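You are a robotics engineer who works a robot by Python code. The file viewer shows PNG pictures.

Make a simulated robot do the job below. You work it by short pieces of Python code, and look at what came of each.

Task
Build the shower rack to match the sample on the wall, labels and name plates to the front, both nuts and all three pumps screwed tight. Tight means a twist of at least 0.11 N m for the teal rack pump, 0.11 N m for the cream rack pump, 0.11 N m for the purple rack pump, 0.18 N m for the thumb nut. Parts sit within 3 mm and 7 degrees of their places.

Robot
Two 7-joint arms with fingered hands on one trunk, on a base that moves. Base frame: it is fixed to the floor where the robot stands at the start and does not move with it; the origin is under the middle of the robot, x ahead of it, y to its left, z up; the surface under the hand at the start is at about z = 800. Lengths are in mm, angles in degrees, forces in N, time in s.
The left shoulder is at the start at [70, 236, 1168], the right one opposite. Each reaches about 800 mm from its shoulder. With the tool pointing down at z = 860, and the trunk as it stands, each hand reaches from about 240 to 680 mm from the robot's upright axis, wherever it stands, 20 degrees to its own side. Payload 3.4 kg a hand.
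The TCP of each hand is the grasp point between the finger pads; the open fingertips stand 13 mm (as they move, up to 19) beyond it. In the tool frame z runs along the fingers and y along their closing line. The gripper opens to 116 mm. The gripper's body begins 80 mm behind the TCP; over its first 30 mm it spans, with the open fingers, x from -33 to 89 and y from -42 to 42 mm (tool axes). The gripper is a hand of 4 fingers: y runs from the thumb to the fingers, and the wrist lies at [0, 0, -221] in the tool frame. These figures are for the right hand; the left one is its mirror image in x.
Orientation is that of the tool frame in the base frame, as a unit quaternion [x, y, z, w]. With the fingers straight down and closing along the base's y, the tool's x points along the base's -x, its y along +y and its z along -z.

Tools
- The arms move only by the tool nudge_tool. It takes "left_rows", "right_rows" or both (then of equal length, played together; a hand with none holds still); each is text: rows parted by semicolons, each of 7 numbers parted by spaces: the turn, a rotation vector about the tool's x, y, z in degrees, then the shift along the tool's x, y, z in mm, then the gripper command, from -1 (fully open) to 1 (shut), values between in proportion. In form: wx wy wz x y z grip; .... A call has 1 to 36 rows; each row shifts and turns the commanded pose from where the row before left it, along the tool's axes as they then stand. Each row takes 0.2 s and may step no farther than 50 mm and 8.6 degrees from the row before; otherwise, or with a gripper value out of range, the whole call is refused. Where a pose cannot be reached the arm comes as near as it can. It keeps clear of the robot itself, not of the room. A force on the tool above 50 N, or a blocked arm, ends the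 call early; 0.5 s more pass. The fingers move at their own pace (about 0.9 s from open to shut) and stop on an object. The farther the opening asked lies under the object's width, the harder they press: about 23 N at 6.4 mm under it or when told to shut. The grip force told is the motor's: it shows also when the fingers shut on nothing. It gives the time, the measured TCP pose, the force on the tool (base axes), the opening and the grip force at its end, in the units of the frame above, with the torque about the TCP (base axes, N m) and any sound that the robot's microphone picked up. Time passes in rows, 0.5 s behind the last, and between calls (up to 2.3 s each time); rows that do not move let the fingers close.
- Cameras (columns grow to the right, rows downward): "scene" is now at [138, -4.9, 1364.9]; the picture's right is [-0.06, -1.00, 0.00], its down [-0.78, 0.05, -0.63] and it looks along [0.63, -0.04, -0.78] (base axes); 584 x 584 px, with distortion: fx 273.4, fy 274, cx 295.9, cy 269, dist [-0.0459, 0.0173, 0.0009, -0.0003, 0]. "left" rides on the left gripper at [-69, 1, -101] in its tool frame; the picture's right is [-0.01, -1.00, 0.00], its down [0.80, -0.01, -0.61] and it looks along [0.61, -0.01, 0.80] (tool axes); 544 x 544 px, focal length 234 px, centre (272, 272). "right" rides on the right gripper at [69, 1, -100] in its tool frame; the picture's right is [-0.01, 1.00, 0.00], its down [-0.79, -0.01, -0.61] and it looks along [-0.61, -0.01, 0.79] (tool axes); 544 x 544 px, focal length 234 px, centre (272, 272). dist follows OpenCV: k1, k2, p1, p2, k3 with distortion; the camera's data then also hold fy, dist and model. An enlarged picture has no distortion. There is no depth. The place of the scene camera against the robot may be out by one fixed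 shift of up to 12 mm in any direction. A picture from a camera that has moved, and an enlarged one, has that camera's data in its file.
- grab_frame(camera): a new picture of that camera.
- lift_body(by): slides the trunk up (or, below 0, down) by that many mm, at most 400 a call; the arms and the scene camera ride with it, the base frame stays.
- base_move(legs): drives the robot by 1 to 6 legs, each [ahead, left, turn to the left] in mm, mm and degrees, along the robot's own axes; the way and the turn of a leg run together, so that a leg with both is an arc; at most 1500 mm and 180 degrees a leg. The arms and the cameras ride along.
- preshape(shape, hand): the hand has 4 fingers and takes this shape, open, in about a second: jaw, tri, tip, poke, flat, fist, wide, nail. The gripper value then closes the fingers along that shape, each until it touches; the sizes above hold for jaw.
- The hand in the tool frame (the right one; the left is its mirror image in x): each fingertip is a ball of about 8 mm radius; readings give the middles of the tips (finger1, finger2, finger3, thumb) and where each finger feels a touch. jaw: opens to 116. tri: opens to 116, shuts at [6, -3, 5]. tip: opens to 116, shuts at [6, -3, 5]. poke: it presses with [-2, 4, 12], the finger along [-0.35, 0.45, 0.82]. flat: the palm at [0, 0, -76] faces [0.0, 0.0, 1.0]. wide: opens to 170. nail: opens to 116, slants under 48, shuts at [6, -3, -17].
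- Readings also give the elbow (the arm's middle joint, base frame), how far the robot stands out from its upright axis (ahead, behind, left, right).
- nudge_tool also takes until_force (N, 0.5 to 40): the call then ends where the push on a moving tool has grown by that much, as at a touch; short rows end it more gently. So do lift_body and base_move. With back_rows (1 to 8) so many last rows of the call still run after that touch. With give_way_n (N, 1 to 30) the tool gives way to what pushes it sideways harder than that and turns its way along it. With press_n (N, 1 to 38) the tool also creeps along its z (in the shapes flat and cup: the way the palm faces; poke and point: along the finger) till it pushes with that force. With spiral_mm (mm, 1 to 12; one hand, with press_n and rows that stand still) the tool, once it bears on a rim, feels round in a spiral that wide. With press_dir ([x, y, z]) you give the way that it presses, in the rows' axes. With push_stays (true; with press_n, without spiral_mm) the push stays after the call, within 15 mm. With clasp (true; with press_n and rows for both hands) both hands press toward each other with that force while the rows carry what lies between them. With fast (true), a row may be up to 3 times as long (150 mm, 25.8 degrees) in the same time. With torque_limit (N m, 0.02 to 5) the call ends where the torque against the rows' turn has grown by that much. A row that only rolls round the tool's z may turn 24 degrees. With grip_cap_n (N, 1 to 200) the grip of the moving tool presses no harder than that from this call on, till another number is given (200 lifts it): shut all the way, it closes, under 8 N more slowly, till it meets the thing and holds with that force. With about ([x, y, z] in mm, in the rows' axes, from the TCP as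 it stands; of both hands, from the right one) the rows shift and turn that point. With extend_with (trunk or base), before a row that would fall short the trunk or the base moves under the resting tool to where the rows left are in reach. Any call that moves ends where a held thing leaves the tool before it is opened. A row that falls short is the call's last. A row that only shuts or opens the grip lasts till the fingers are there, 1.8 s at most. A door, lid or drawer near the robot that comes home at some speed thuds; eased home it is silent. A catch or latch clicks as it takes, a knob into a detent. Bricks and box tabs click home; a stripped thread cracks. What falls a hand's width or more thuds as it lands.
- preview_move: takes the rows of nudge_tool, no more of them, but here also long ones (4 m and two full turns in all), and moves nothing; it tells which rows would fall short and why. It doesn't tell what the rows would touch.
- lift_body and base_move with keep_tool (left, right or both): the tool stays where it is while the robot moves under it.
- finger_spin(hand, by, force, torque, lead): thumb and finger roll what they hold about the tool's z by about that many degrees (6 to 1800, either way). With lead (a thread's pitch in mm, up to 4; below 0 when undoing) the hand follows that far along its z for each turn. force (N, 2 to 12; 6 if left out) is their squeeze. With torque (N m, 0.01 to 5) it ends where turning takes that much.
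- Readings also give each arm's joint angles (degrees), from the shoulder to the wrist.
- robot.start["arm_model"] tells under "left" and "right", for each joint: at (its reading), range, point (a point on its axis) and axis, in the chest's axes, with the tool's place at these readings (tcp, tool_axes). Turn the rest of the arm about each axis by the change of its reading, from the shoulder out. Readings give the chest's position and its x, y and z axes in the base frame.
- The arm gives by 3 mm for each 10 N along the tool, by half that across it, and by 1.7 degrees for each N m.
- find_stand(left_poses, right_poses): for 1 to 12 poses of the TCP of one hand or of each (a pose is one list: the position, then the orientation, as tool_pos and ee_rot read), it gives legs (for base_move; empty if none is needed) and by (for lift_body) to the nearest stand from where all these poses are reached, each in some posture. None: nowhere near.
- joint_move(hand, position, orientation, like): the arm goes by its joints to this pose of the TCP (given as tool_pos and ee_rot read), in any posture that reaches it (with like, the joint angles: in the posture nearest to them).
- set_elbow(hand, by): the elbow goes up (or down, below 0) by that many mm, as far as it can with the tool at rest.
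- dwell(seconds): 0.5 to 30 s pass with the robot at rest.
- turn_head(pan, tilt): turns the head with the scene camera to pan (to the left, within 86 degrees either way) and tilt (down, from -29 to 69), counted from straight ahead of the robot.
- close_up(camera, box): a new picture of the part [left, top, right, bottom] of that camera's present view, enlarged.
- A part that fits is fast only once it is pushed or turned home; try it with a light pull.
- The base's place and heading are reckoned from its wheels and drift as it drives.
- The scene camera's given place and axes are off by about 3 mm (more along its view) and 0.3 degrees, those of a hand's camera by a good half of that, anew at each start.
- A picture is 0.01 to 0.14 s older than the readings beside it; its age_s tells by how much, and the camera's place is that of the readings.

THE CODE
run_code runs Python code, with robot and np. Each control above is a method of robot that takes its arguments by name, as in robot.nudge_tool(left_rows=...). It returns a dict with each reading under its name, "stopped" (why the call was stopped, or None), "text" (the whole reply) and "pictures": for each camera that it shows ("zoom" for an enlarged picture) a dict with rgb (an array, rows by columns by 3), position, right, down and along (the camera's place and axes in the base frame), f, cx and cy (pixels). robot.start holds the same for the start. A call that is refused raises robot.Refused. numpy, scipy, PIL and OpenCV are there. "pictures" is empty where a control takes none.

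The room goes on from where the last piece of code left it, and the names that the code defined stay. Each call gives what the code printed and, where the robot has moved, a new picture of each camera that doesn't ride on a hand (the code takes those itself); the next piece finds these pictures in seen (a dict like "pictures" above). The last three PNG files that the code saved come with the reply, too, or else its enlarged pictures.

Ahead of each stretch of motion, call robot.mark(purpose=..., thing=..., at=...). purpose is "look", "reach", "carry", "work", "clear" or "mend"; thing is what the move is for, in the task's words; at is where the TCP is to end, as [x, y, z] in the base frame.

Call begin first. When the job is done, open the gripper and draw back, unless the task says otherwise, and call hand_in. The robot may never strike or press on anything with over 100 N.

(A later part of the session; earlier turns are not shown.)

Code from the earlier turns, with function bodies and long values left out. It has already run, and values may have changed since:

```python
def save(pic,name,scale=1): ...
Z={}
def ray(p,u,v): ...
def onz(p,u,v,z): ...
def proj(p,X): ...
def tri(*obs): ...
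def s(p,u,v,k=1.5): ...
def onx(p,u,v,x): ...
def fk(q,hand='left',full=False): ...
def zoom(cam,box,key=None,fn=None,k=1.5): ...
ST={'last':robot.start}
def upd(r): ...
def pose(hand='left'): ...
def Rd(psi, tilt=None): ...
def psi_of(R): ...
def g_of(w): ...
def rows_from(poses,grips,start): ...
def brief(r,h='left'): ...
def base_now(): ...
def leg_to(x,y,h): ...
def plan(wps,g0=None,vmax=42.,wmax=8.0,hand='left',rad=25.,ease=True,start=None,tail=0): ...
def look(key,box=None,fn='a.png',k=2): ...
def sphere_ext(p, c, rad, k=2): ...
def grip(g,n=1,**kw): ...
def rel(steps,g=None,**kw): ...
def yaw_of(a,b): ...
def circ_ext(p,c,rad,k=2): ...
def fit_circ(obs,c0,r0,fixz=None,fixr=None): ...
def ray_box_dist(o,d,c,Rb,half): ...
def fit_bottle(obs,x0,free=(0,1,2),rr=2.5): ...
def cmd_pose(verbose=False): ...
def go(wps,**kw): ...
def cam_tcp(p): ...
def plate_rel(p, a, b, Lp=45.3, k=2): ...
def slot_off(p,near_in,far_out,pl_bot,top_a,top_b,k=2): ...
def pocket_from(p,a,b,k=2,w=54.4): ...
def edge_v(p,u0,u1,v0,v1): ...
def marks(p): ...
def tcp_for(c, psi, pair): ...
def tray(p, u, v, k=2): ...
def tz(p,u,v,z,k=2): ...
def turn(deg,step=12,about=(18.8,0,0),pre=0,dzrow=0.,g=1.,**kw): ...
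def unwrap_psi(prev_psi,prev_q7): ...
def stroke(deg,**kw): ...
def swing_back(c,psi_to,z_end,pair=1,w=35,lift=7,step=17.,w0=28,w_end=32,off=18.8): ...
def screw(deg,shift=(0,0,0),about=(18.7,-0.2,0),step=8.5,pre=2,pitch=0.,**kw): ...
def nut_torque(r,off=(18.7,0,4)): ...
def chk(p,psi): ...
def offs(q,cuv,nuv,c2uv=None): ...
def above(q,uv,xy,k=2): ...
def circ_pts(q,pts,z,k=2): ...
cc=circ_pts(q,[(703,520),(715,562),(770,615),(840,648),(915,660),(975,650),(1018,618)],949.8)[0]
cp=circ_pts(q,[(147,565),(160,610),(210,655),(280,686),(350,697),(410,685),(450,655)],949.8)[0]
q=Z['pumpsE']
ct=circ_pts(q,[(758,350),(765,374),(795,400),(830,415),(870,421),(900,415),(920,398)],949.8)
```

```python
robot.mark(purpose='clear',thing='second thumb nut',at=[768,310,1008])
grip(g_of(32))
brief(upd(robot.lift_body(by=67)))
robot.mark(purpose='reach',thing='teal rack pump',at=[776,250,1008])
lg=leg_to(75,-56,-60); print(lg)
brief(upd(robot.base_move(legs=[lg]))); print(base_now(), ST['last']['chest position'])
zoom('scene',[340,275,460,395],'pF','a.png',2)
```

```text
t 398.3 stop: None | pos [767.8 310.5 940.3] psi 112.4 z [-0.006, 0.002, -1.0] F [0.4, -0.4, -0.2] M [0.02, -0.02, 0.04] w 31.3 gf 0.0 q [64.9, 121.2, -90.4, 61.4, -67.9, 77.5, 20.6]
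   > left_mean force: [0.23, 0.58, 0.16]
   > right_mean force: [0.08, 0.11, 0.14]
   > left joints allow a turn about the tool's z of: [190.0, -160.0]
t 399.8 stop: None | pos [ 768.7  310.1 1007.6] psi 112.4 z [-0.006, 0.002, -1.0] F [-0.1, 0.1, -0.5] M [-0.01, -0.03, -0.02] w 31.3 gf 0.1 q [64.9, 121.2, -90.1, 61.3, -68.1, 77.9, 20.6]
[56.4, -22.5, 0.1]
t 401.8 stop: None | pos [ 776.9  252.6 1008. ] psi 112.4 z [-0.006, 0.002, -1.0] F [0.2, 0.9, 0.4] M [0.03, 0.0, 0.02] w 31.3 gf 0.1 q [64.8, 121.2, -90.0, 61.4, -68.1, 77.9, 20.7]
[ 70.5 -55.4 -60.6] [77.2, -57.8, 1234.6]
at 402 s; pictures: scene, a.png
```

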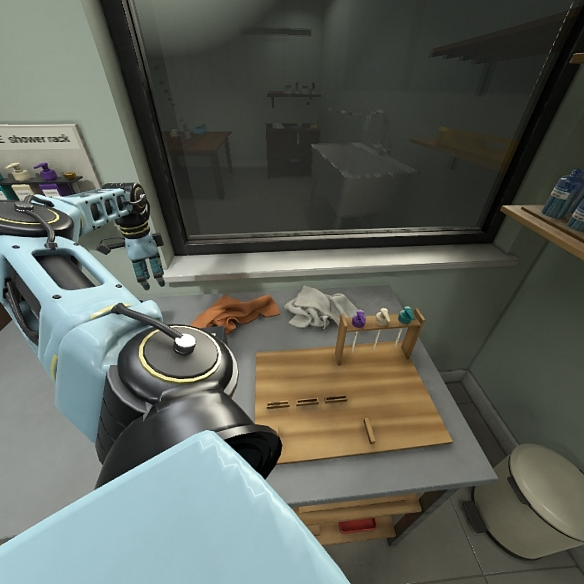

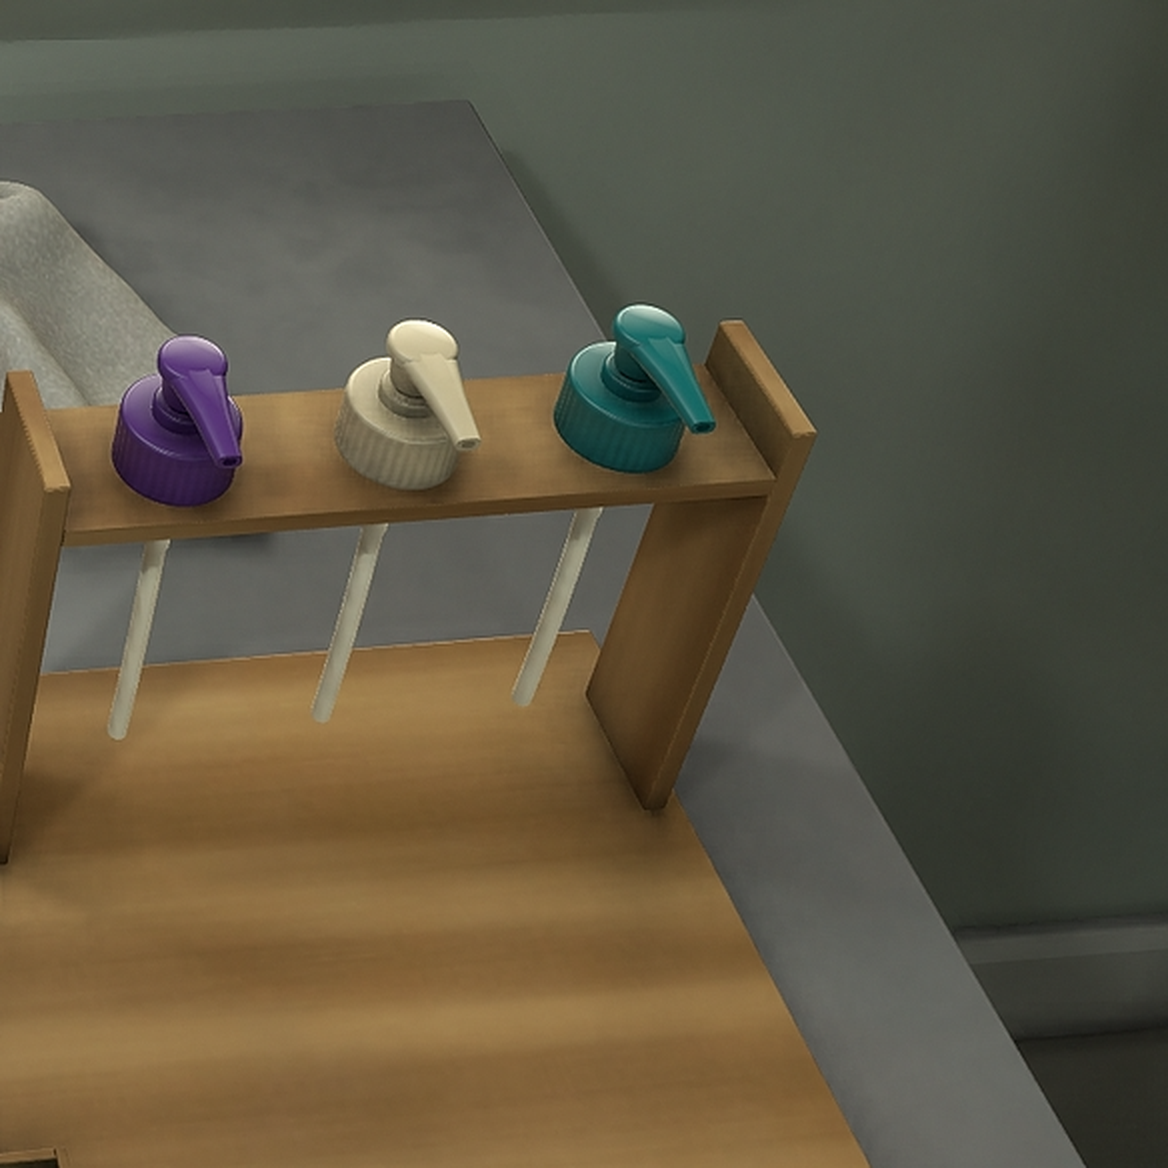

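```python
ct=circ_pts(Z['pF'],[(554,412),(560,432),(583,455),(612,468),(640,473),(665,467),(680,452)],949.8); print(ct); ct=ct[0]
for z in (965.5,1090): chk([ct[0],ct[1],z],93.3)
robot.mark(purpose='reach',thing='teal rack pump',at=[ct[0],ct[1],965.5])
go([((690,-60,1035),100,None),((ct[0],ct[1]+25,1035),93.3,30),((ct[0],ct[1],1012),93.3,30)],rad=30,tail=1)
p=look('Q1',None,'a.png',2)
p=look('Q2',[190,160,350,320],'b.png',2); print(cam_tcp(p),cmd_pose()[0])
```

```text
(array([ 664.02, -397.22]), np.float64(16.14299590058185), array([ 0.08, -0.02, -0.07, -0.17,  0.25,  0.03, -0.1 ]))
[np.float64(664.0223079895871), np.float64(-397.21583625521026), 965.5] 93.3 every row is in reach
left fingertips at the last pose, as now bent (base frame): [[639.0, -380.0, 961.0], [641.0, -418.0, 961.0], [689.0, -415.0, 960.0], [687.0, -378.0, 960.0]]
[np.float64(664.0223079895871), np.float64(-397.21583625521026), 1090] 93.3 every row is in reach
left fingertips at the last pose, as now bent (base frame): [[639.0, -380.0, 1086.0], [641.0, -418.0, 1086.0], [689.0, -415.0, 1085.0], [687.0, -378.0, 1085.0]]
t 406.6 stop: None | pos [ 665.5 -398.2 1013.6] psi 93.4 z [-0.001, -0.001, -1.0] F [0.1, -0.7, 0.4] M [0.01, -0.03, -0.01] w 30.2 gf 0.1 q [72.1, 39.8, -55.7, 60.8, -113.3, 102.0, 78.1]
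   > left joints allow a turn about the tool's z of: [250.0, -100.0]
[ 665.95 -398.77 1012.59] [ 664.22 -396.78 1012.35]
at 407 s; pictures: scene, a.png, b.png
```

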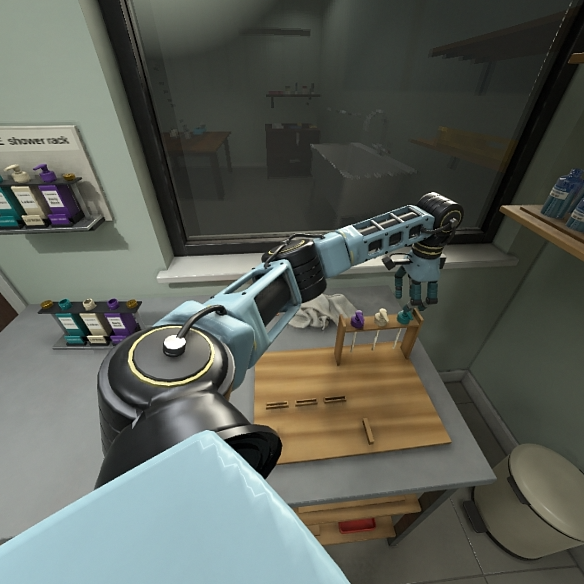

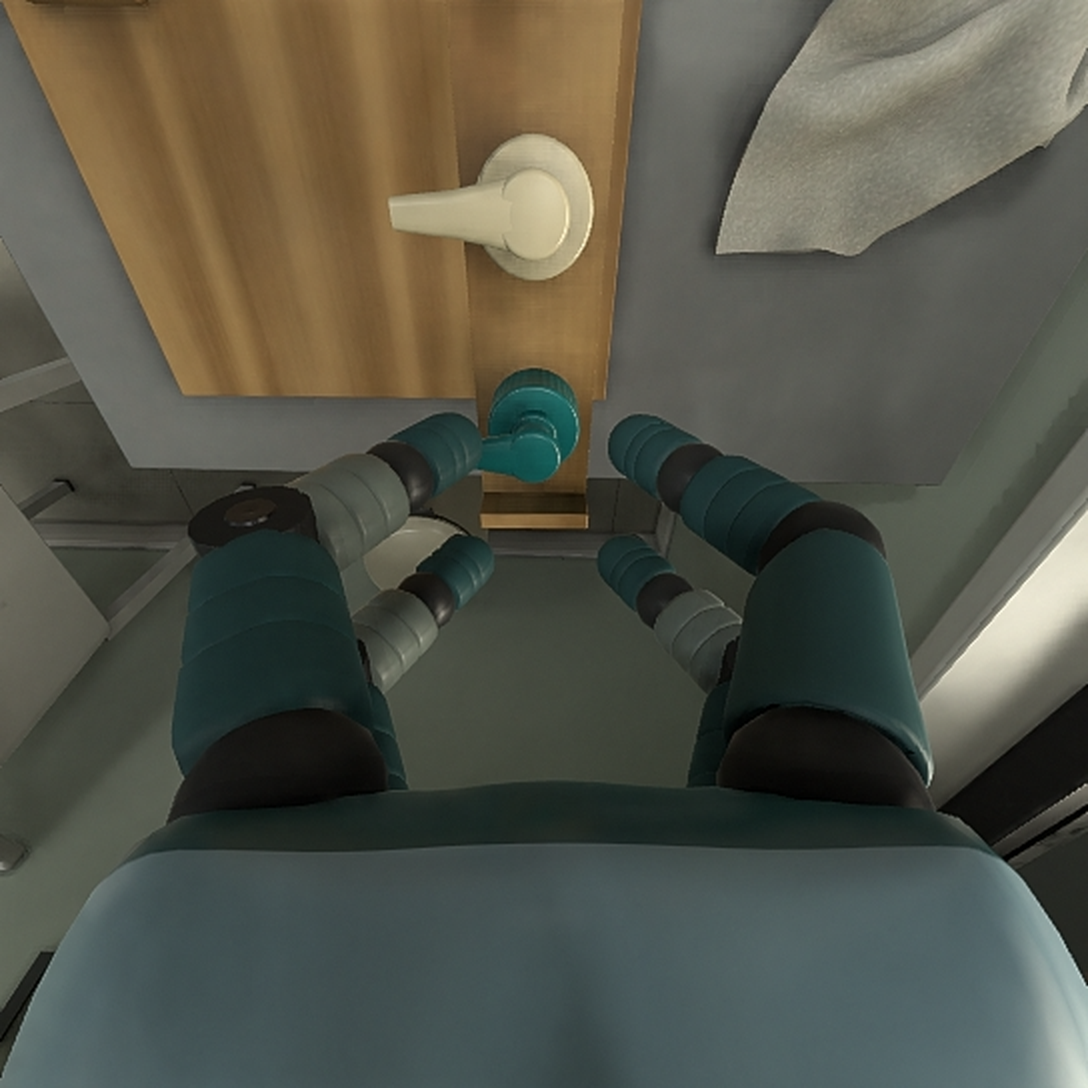

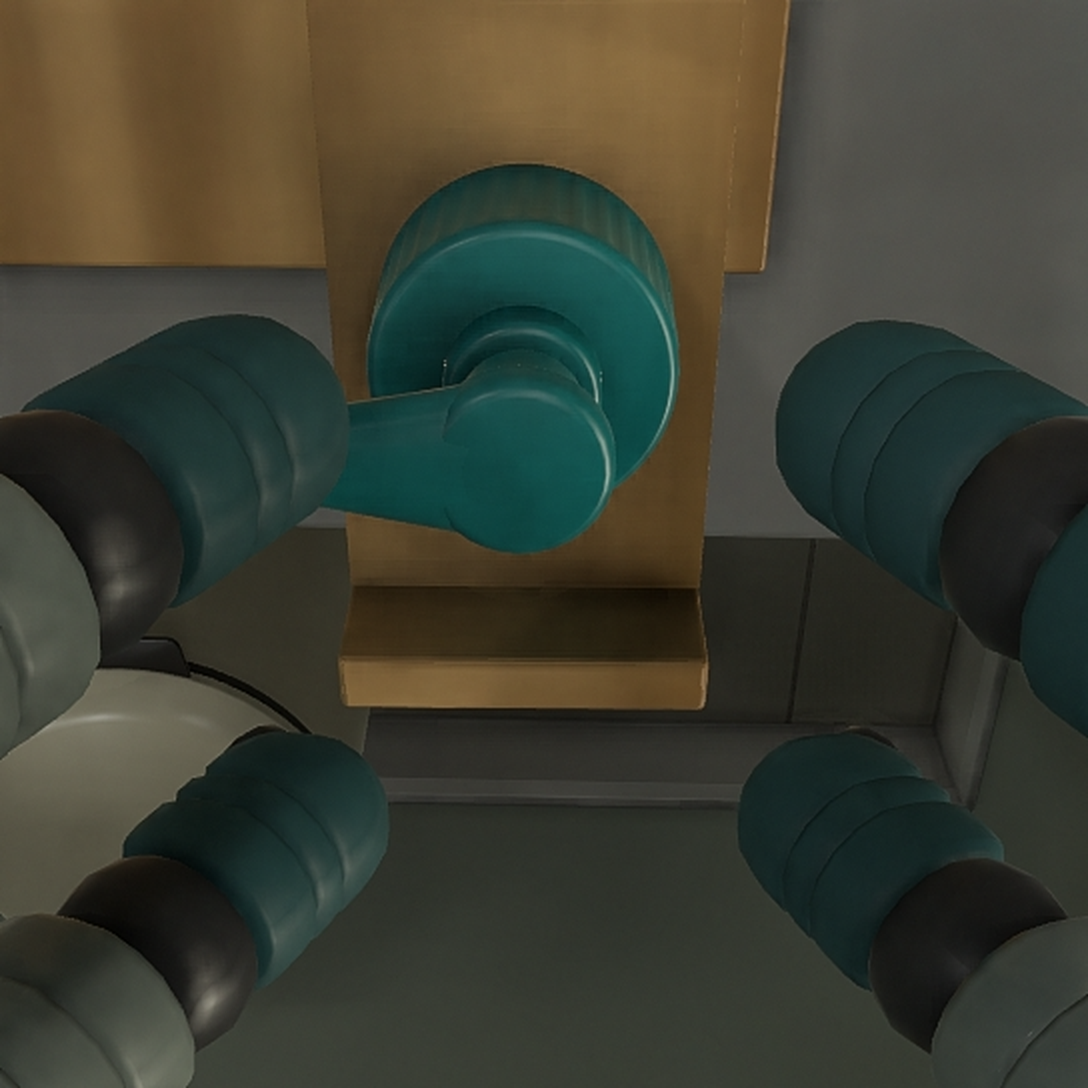

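```python
q=Z['Q2']; T=cam_tcp(q); R=pose()[1]
c,r_,res=circ_pts(q,[(382,275),(400,230),(450,183),(523,163),(590,179),(640,220),(665,272)],950.); print(c,r_,res,R.inv().apply(np.r_[c,950]-T))
for z in (965,966,967):
    c,r_,res=circ_pts(q,[(367,360),(371,390),(400,275),(450,235),(523,217),(600,237),(655,290),(679,365),(668,420),(635,468)],z); print(z,c,r_,res,R.inv().apply(np.r_[c,z]-T))
c,r_,res=circ_pts(q,[(465,532),(520,553),(575,538),(608,500),(614,460)],985.5); print('head',c,r_,res,R.inv().apply(np.r_[c,z]-T))
print(onz(*s(q,520,659,2),965),onz(*s(q,520,587,2),949.3))
```

```text
[ 661.53 -394.37] 15.359970809812861 [ 0.02  0.01 -0.07  0.02  0.02  0.02 -0.03] [-4.74  4.06 62.59]
965 [ 661.72 -394.76] 15.321735974883305 [ 0.1  -0.03 -0.08 -0.07  0.07  0.07 -0.08  0.03 -0.   -0.01] [-4.32  3.91 47.59]
966 [ 661.72 -394.32] 15.218140735022768 [ 0.1  -0.03 -0.08 -0.07  0.07  0.07 -0.08  0.03 -0.   -0.01] [-4.75  3.89 46.59]
967 [ 661.72 -393.88] 15.114545495175225 [ 0.1  -0.03 -0.08 -0.07  0.07  0.07 -0.08  0.03 -0.   -0.01] [-5.19  3.87 45.59]
head [ 662.14 -395.11] 8.07250006016232 [-0.04  0.08 -0.04 -0.05  0.04] [-3.94  3.52 45.59]
[ 663.2 -428.6  965. ] [ 662.87 -428.76  949.3 ]
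at 407 s; pictures: none, as the robot has not moved
```

```python
go([((661.5,-394.2,998),93.3,30),((661.5,-394.2,965.8),93.3,28)],vmax=16,rad=8,tail=1)
p=look('Q3',[190,160,350,320],'b.png',2); print(cam_tcp(p),cmd_pose()[0])
```

```text
t 408.0 stop: None | pos [ 661.1 -396.   966.1] psi 93.4 z [-0.001, -0.001, -1.0] F [0.1, -0.4, 0.2] M [-0.01, 0.0, -0.01] w 27.5 gf 0.0 q [67.1, 40.4, -56.6, 61.9, -113.7, 96.9, 78.7]
   > left joints allow a turn about the tool's z of: [250.0, -100.0]
[ 662.65 -394.77  966.99] [ 661.28 -394.55  965.6 ]
at 408 s; pictures: scene, b.png
```

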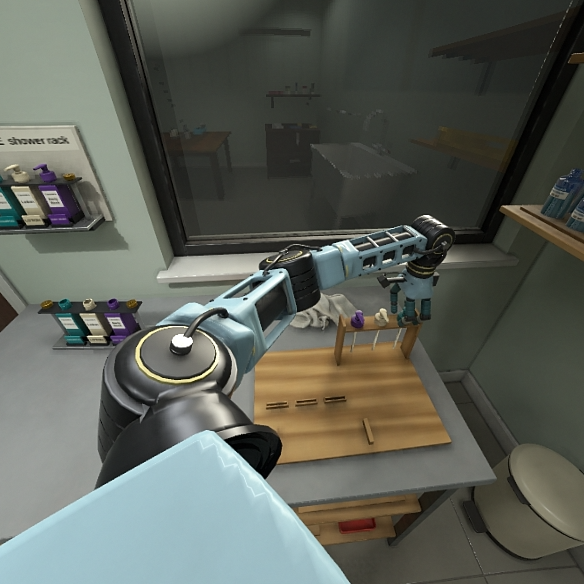

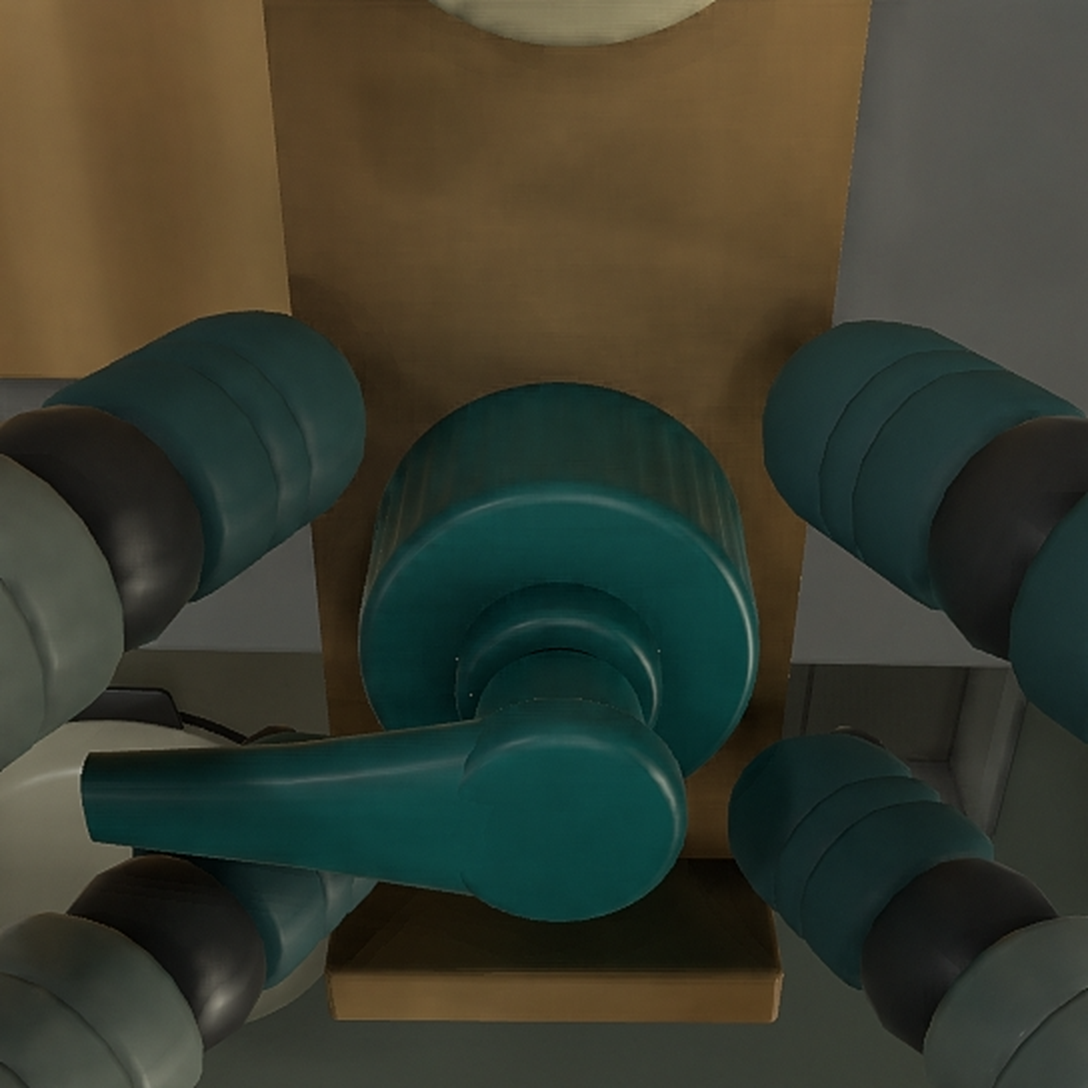

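```python
q=Z['Q3']; T=cam_tcp(q); R=pose()[1]
for z in (949,950,951):
    c,r_,res=circ_pts(q,[(378,510),(405,453),(470,402),(560,382),(650,402),(712,450),(742,510)],z); print(c,r_,res,R.inv().apply(np.r_[c,z]-T))
for z in (965,966,967):
    c,r_,res=circ_pts(q,[(360,640),(368,690),(383,727),(400,548),(470,497),(560,478),(650,497),(720,552),(759,645),(745,715),(690,776)],z); print(z,c,r_,res,R.inv().apply(np.r_[c,z]-T))
```

```text
[ 662.35 -394.13] 15.883140106522196 [-0.03  0.05 -0.01 -0.03  0.    0.02 -0.01] [-0.68  0.23 17.99]
[ 662.32 -393.56] 15.74887856715506 [-0.03  0.05 -0.01 -0.03  0.    0.02 -0.01] [-1.26  0.24 16.99]
[ 662.28 -392.98] 15.614617027810043 [-0.03  0.05 -0.01 -0.03  0.    0.02 -0.01] [-1.83  0.24 15.99]
965 [ 662.38 -394.07] 15.44611781059298 [-0.01 -0.13  0.06 -0.06  0.07  0.17  0.07 -0.26 -0.1   0.11  0.07] [-0.72  0.22  1.99]
966 [ 662.34 -393.41] 15.295129366696388 [-0.01 -0.13  0.06 -0.06  0.07  0.17  0.07 -0.25 -0.1   0.11  0.07] [-1.38  0.23  0.99]
967 [ 662.29 -392.74] 15.1441409228006 [-0.01 -0.13  0.05 -0.06  0.07  0.17  0.07 -0.25 -0.1   0.11  0.07] [-2.05  0.24 -0.01]
at 408 s; pictures: none, as the robot has not moved
```

```python
r=upd(robot.nudge_tool(left_rows='0 0 0 -0.4 0 0 %.3f; 0 0 0 0 0 0 1; 0 0 0 0 0 0 1; 0 0 0 0 0 0 1'%g_of(18))); ST['g']=1.; brief(r); print(r['left_fingertips'])
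p=look('Q4',[190,160,350,320],'b.png',2); print(cam_tcp(p),cmd_pose()[0])
```

```text
t 409.7 stop: None | pos [ 662.1 -395.9  965.6] psi 93.4 z [-0.001, -0.001, -1.0] F [-0.5, -0.6, 0.0] M [0.01, 0.04, 0.01] w 6.5 gf 16.1 q [67.0, 40.4, -56.6, 61.9, -113.7, 96.8, 78.7]
   > left_mean force: [0.11, -0.05, 0.44]
   > left_touch: [[-14.3, 3.6, 1.4], [13.4, 5.3, 1.8], [14.1, -7.3, 2.1], [-14.6, -2.6, -0.2]]
   > right_mean force: [-0.23, 0.11, 0.07]
   > left joints allow a turn about the tool's z of: [250.0, -100.0]
[[-18.9, 6.5, 1.3], [19.5, 8.8, 2.2], [19.1, -8.8, 3.4], [-20.2, -3.2, 1.7]]
[ 661.65 -396.27  965.19] [ 661.53 -394.12  965.51]
at 410 s; pictures: scene, b.png
```

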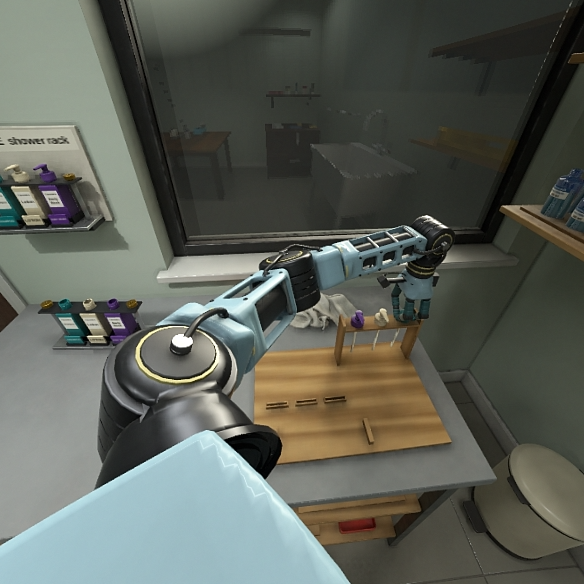

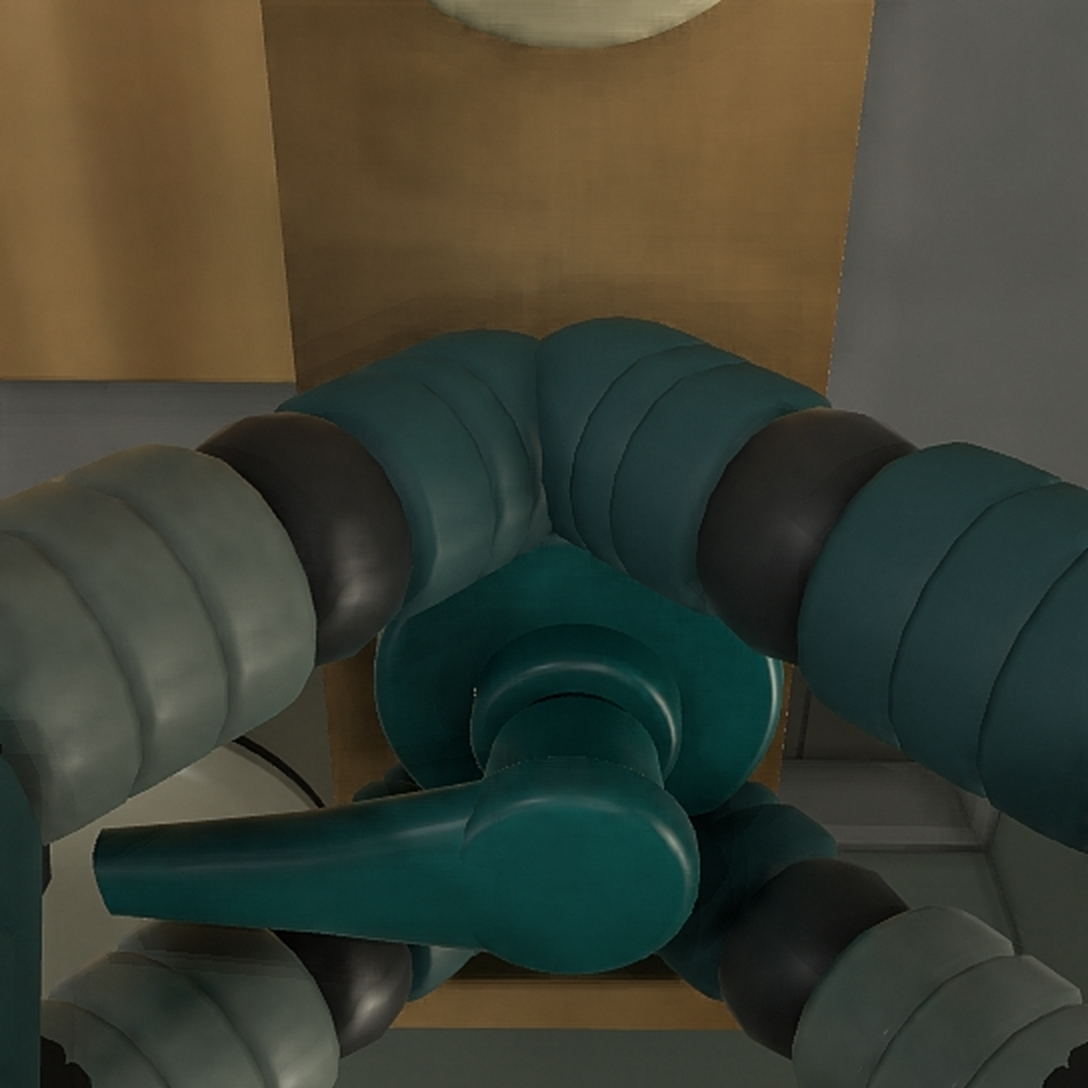

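```python
robot.mark(purpose='carry',thing='teal rack pump',at=[661.5,-395,1092])
Pc=cmd_pose()[0]
r=go([((661.7,-395.0,1092),93.3,None)],vmax=18); print(r['left_fingertips'])
p=look('Q5',[190,100,350,260],'b.png',2); print(cam_tcp(p),cmd_pose()[0])
p=look('Q5b',[190,160,350,320],'c.png',2)
sc=robot.grab_frame(camera='scene')['pictures']['scene']; u=proj(sc,[662,-395,1020])
zoom('scene',[u[0]-45,u[1]-45,u[0]+45,u[1]+45],'Q5s','a.png',2)
```

```text
t 412.1 stop: None | pos [ 662.2 -395.1 1091.7] psi 93.4 z [-0.001, -0.004, -1.0] F [0.7, 0.1, -0.9] M [0.02, 0.01, 0.0] w 4.0 gf 16.0 q [83.4, 40.0, -59.2, 59.9, -108.5, 109.8, 79.0]
   > left_touch: [[-15.9, 2.2, 1.8], [14.2, 4.0, 2.3], [13.9, -6.4, 1.8], -]
   > left joints allow a turn about the tool's z of: [250.0, -90.0]
[[-18.9, 6.5, 1.3], [19.1, 6.3, 1.9], [19.1, -8.8, 3.4], [-19.6, -1.2, 1.4]]
[ 663.16 -395.85 1092.69] [ 661.7  -394.88 1091.85]
at 412 s; pictures: scene, b.png, c.png, a.png
```

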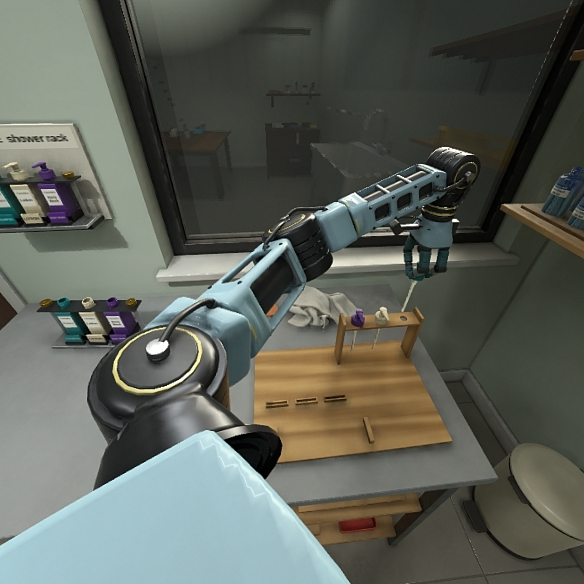

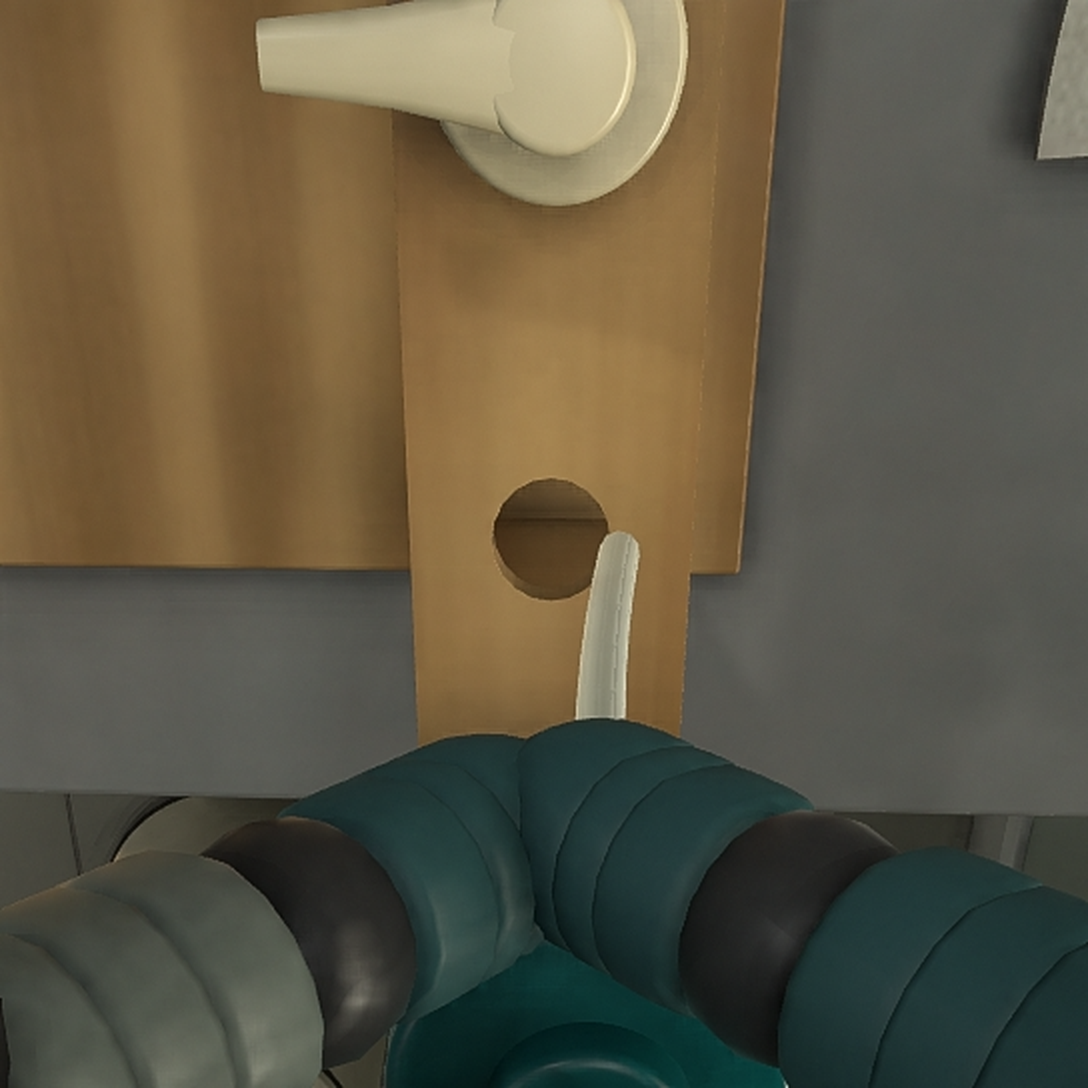

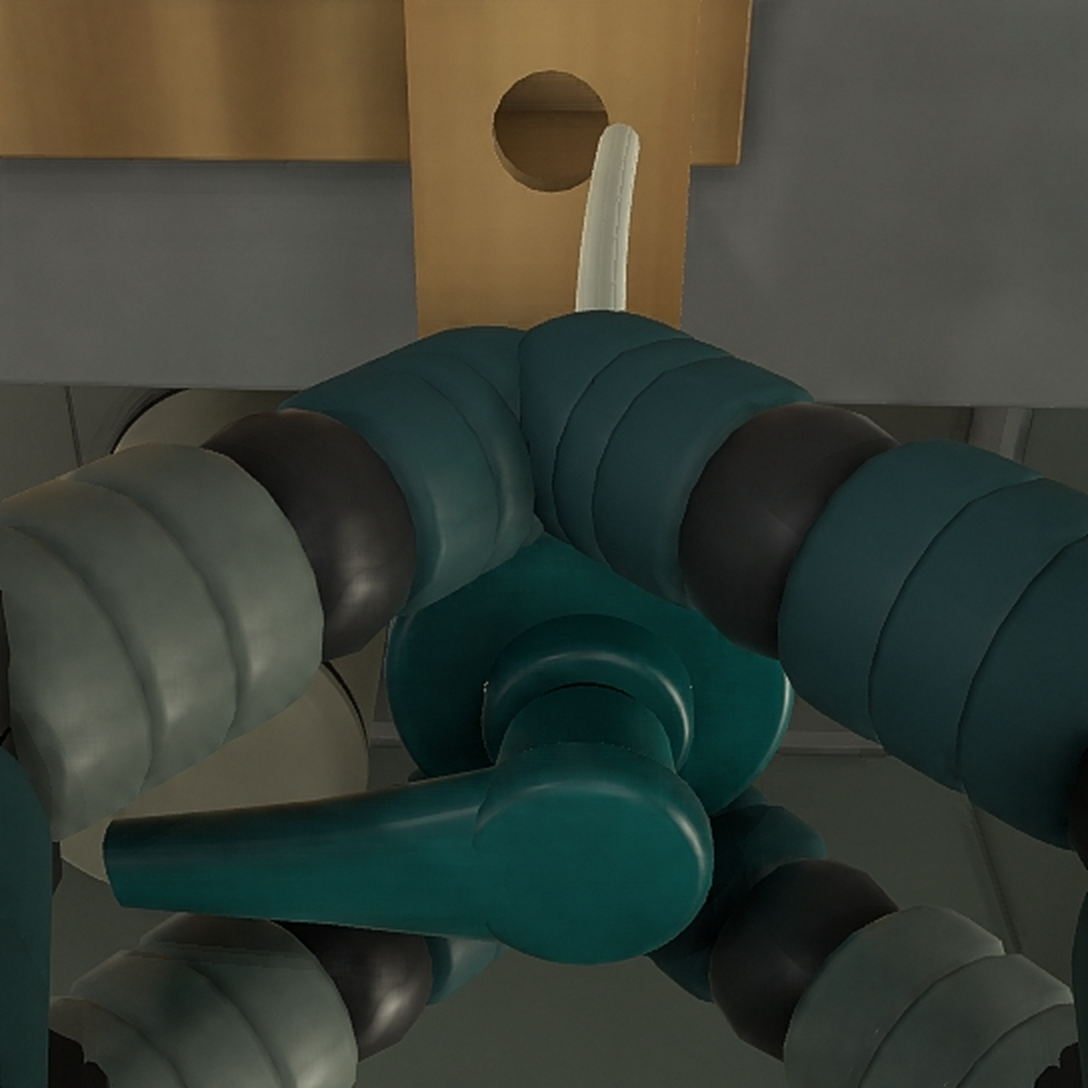

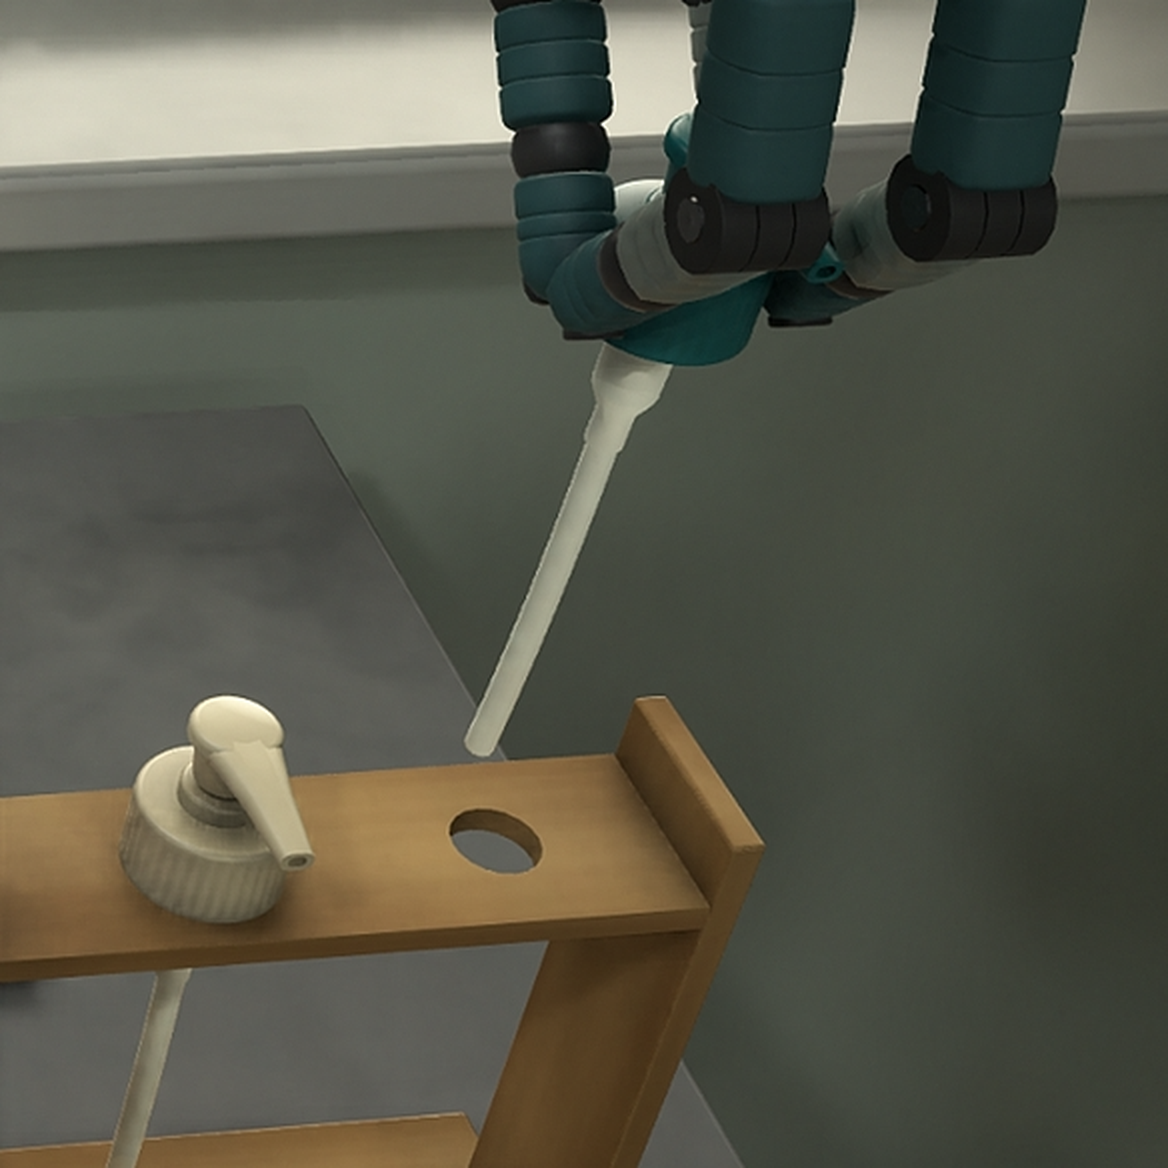

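```python
q=Z['Q5b']; T=cam_tcp(q); R=pose()[1]
E=tri(s(q,620,142,2),s(Z['Q5s'],479,745,2)); print(E)
X=E[0] if isinstance(E,tuple) else E
print('end tool',R.inv().apply(X-T))
H=tri(s(q,551,131,2),s(Z['Q5s'],496,841,2)); print('hole',H)
for z in (-2,-1,0,1):
    c,r_,res=circ_pts(q,[(386,670),(393,720),(425,778),(398,615),(795,680),(785,735),(755,785),(715,815)],T[2]-z); print(z,r_,res,R.inv().apply(np.r_[c,T[2]-z]-T))
for z in (-22,-21,-20,-19):
    c,r_,res=circ_pts(q,[(510,940),(590,965),(660,945),(700,905),(714,855)],T[2]-z); print('head',r_,res,R.inv().apply(np.r_[c,T[2]-z]-T))
q=Z['Q3']; T=cam_tcp(q)
for z in (-20,-19,-18):
    c,r_,res=circ_pts(q,[(480,897),(560,922),(630,903),(672,862),(687,810)],T[2]-z); print('head before',r_,res,R.inv().apply(np.r_[c,T[2]-z]-T))
```

```text
(array([ 670.21, -390.47,  969.62]), [0.09, 0.09])
end tool [ -5.47  -7.55 123.03]
hole (array([ 660.93, -394.5 ,  952.41]), [0.06, 0.06])
-2 15.47472219850782 [-0.   -0.14 -0.13  0.23 -0.22 -0.05  0.23  0.08] [-0.89 -1.97 -2.01]
-1 15.632448602601855 [-0.   -0.14 -0.13  0.23 -0.23 -0.06  0.23  0.08] [-0.19 -2.   -1.  ]
0 15.790175006709633 [-0.   -0.14 -0.13  0.24 -0.23 -0.06  0.23  0.08] [ 0.5  -2.03 -0.  ]
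1 15.947901410827098 [-0.   -0.14 -0.13  0.24 -0.23 -0.06  0.23  0.08] [ 1.19 -2.06  1.  ]
head 8.078723666590355 [-0.11  0.21 -0.05 -0.22  0.15] [ -0.23  -1.56 -22.  ]
head 8.182149637058528 [-0.11  0.22 -0.05 -0.22  0.15] [  0.65  -1.59 -21.  ]
head 8.285575607642194 [-0.11  0.22 -0.05 -0.22  0.16] [  1.53  -1.62 -20.  ]
head 8.389001578205248 [-0.11  0.22 -0.06 -0.22  0.16] [  2.4   -1.65 -18.99]
head before 8.31056945554112 [-0.1   0.19 -0.04 -0.2   0.13] [ -2.15   0.28 -20.01]
head before 8.414054922832218 [-0.1   0.19 -0.04 -0.2   0.14] [ -1.33   0.28 -19.01]
head before 8.517540390290083 [-0.1   0.19 -0.04 -0.2   0.14] [ -0.5    0.27 -18.  ]
at 412 s; pictures: none, as the robot has not moved
```

```python
robot.mark(purpose='carry',thing='teal rack pump',at=[766,514,950])
go([((655,-394,1108),94,None),((590,-335,1115),105,None)],rad=15,vmax=30)
lg=leg_to(66,197,-60); print(lg)
r=upd(robot.base_move(legs=[lg])); brief(r); print(base_now(), ST['last']['chest position'], r['left_fingertips'])
sc=robot.grab_frame(camera='scene')['pictures']['scene']; u=proj(sc,[765,446,930]); print(u)
zoom('scene',[u[0]-55,u[1]-55,u[0]+55,u[1]+55],'rackG','a.png',2)
```

```text
t 413.7 stop: None | pos [ 589.7 -335.8 1115.5] psi 105.0 z [-0.001, -0.002, -1.0] F [-0.1, 0.2, -0.2] M [0.01, -0.02, 0.0] w 3.0 gf 16.0 q [88.2, 57.0, -69.6, 92.3, -90.4, 108.7, 110.3]
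   > left_touch: [[-16.1, 4.1, 2.2], -, [14.3, -5.2, 1.8], -]
   > left joints allow a turn about the tool's z of: [280.0, -60.0]
[-221.5, 121.1, 0.6]
t 416.3 stop: None | pos [ 586.5  -88.9 1116.5] psi 105.3 z [-0.001, -0.002, -1.0] F [0.4, -0.3, -0.5] M [-0.03, -0.01, 0.02] w 2.7 gf 15.9 q [88.2, 56.9, -69.6, 92.1, -90.4, 108.8, 110.2]
   > left_touch: [[-15.4, 3.7, 2.0], -, [14.9, -5.3, 2.1], -]
[ 69.3 184.3 -59.7] [70.8, 182.8, 1235.8] [[-19.1, 5.5, 2.8], [19.5, 4.1, 2.5], [18.6, -6.9, 2.3], [-20.2, -1.8, 0.8]]
[179.29 302.67]
at 416 s; pictures: scene, a.png
```

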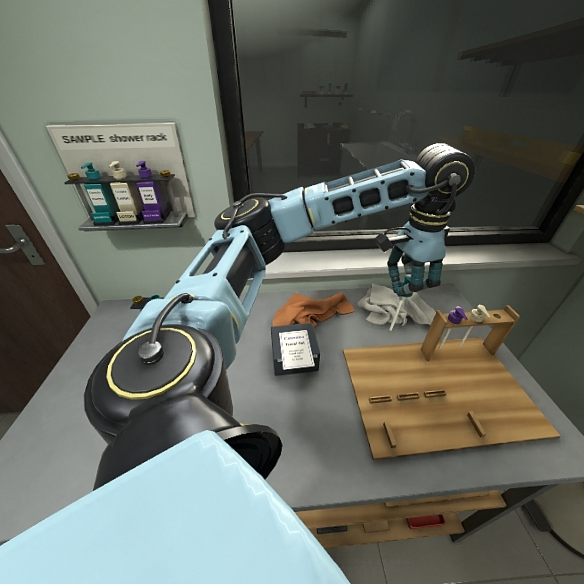

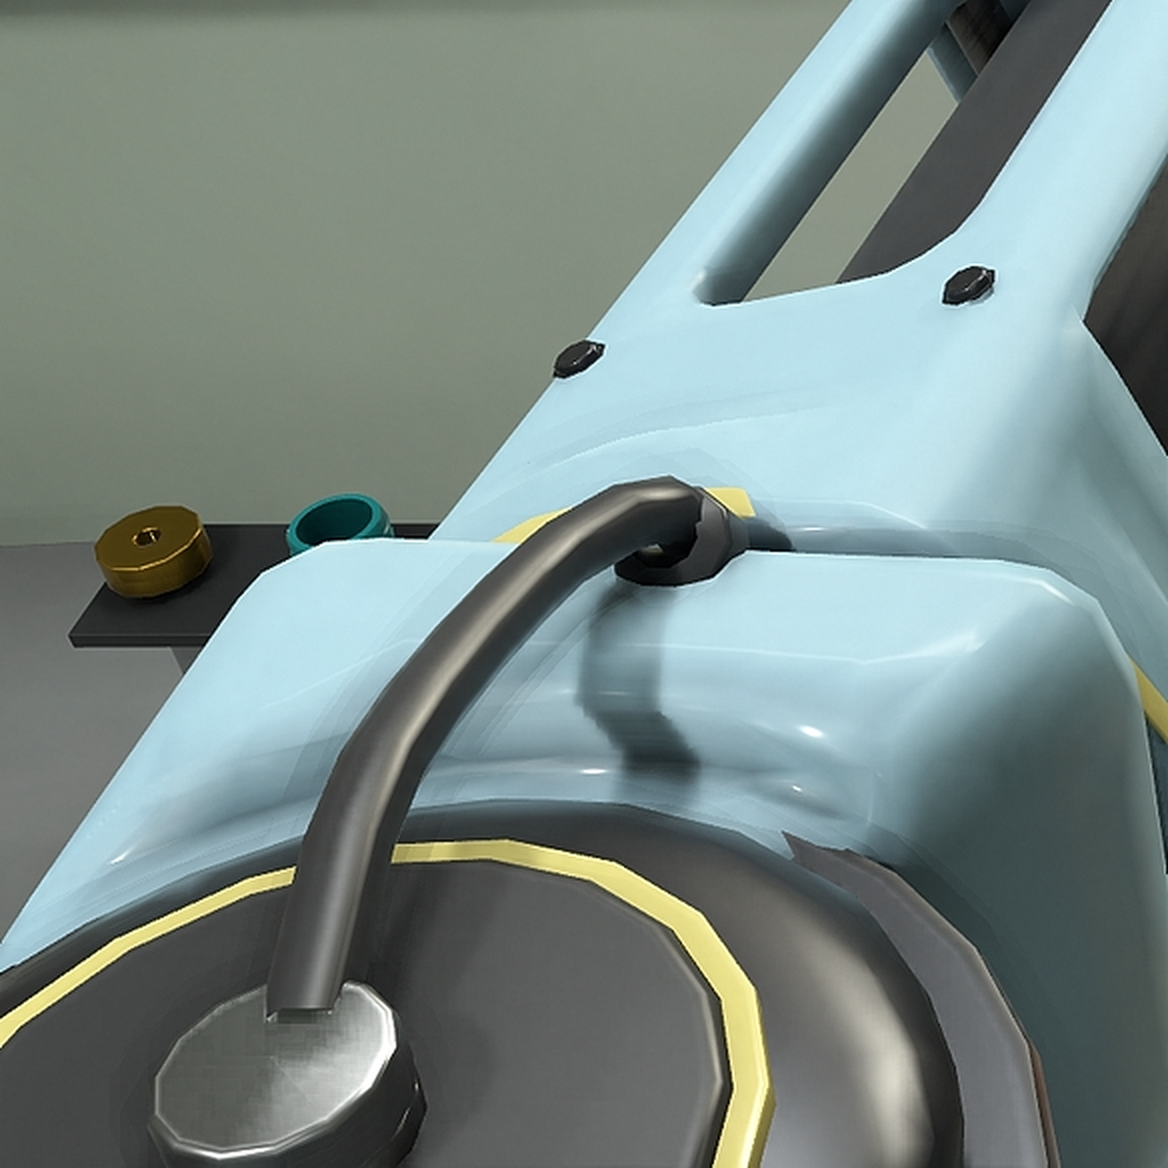

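```python
p=look('Q6',[190,160,350,320],'b.png',2); T=cam_tcp(p); print(T,cmd_pose()[0])
u=proj(sc,T-[0,0,55])
zoom('scene',[u[0]-45,u[1]-45,u[0]+45,u[1]+45],'Q6s','a.png',2)
print(onz(*s(Z['rackG'],336,518,2),943.5), onz(*s(Z['rackG'],148,535,2),939.7))
```

```text
[ 586.6   -90.09 1115.08] [ 585.92  -88.83 1115.25]
[776.54 515.26 943.5 ] [775.86 566.28 939.7 ]
at 416 s; pictures: scene, b.png, a.png
```

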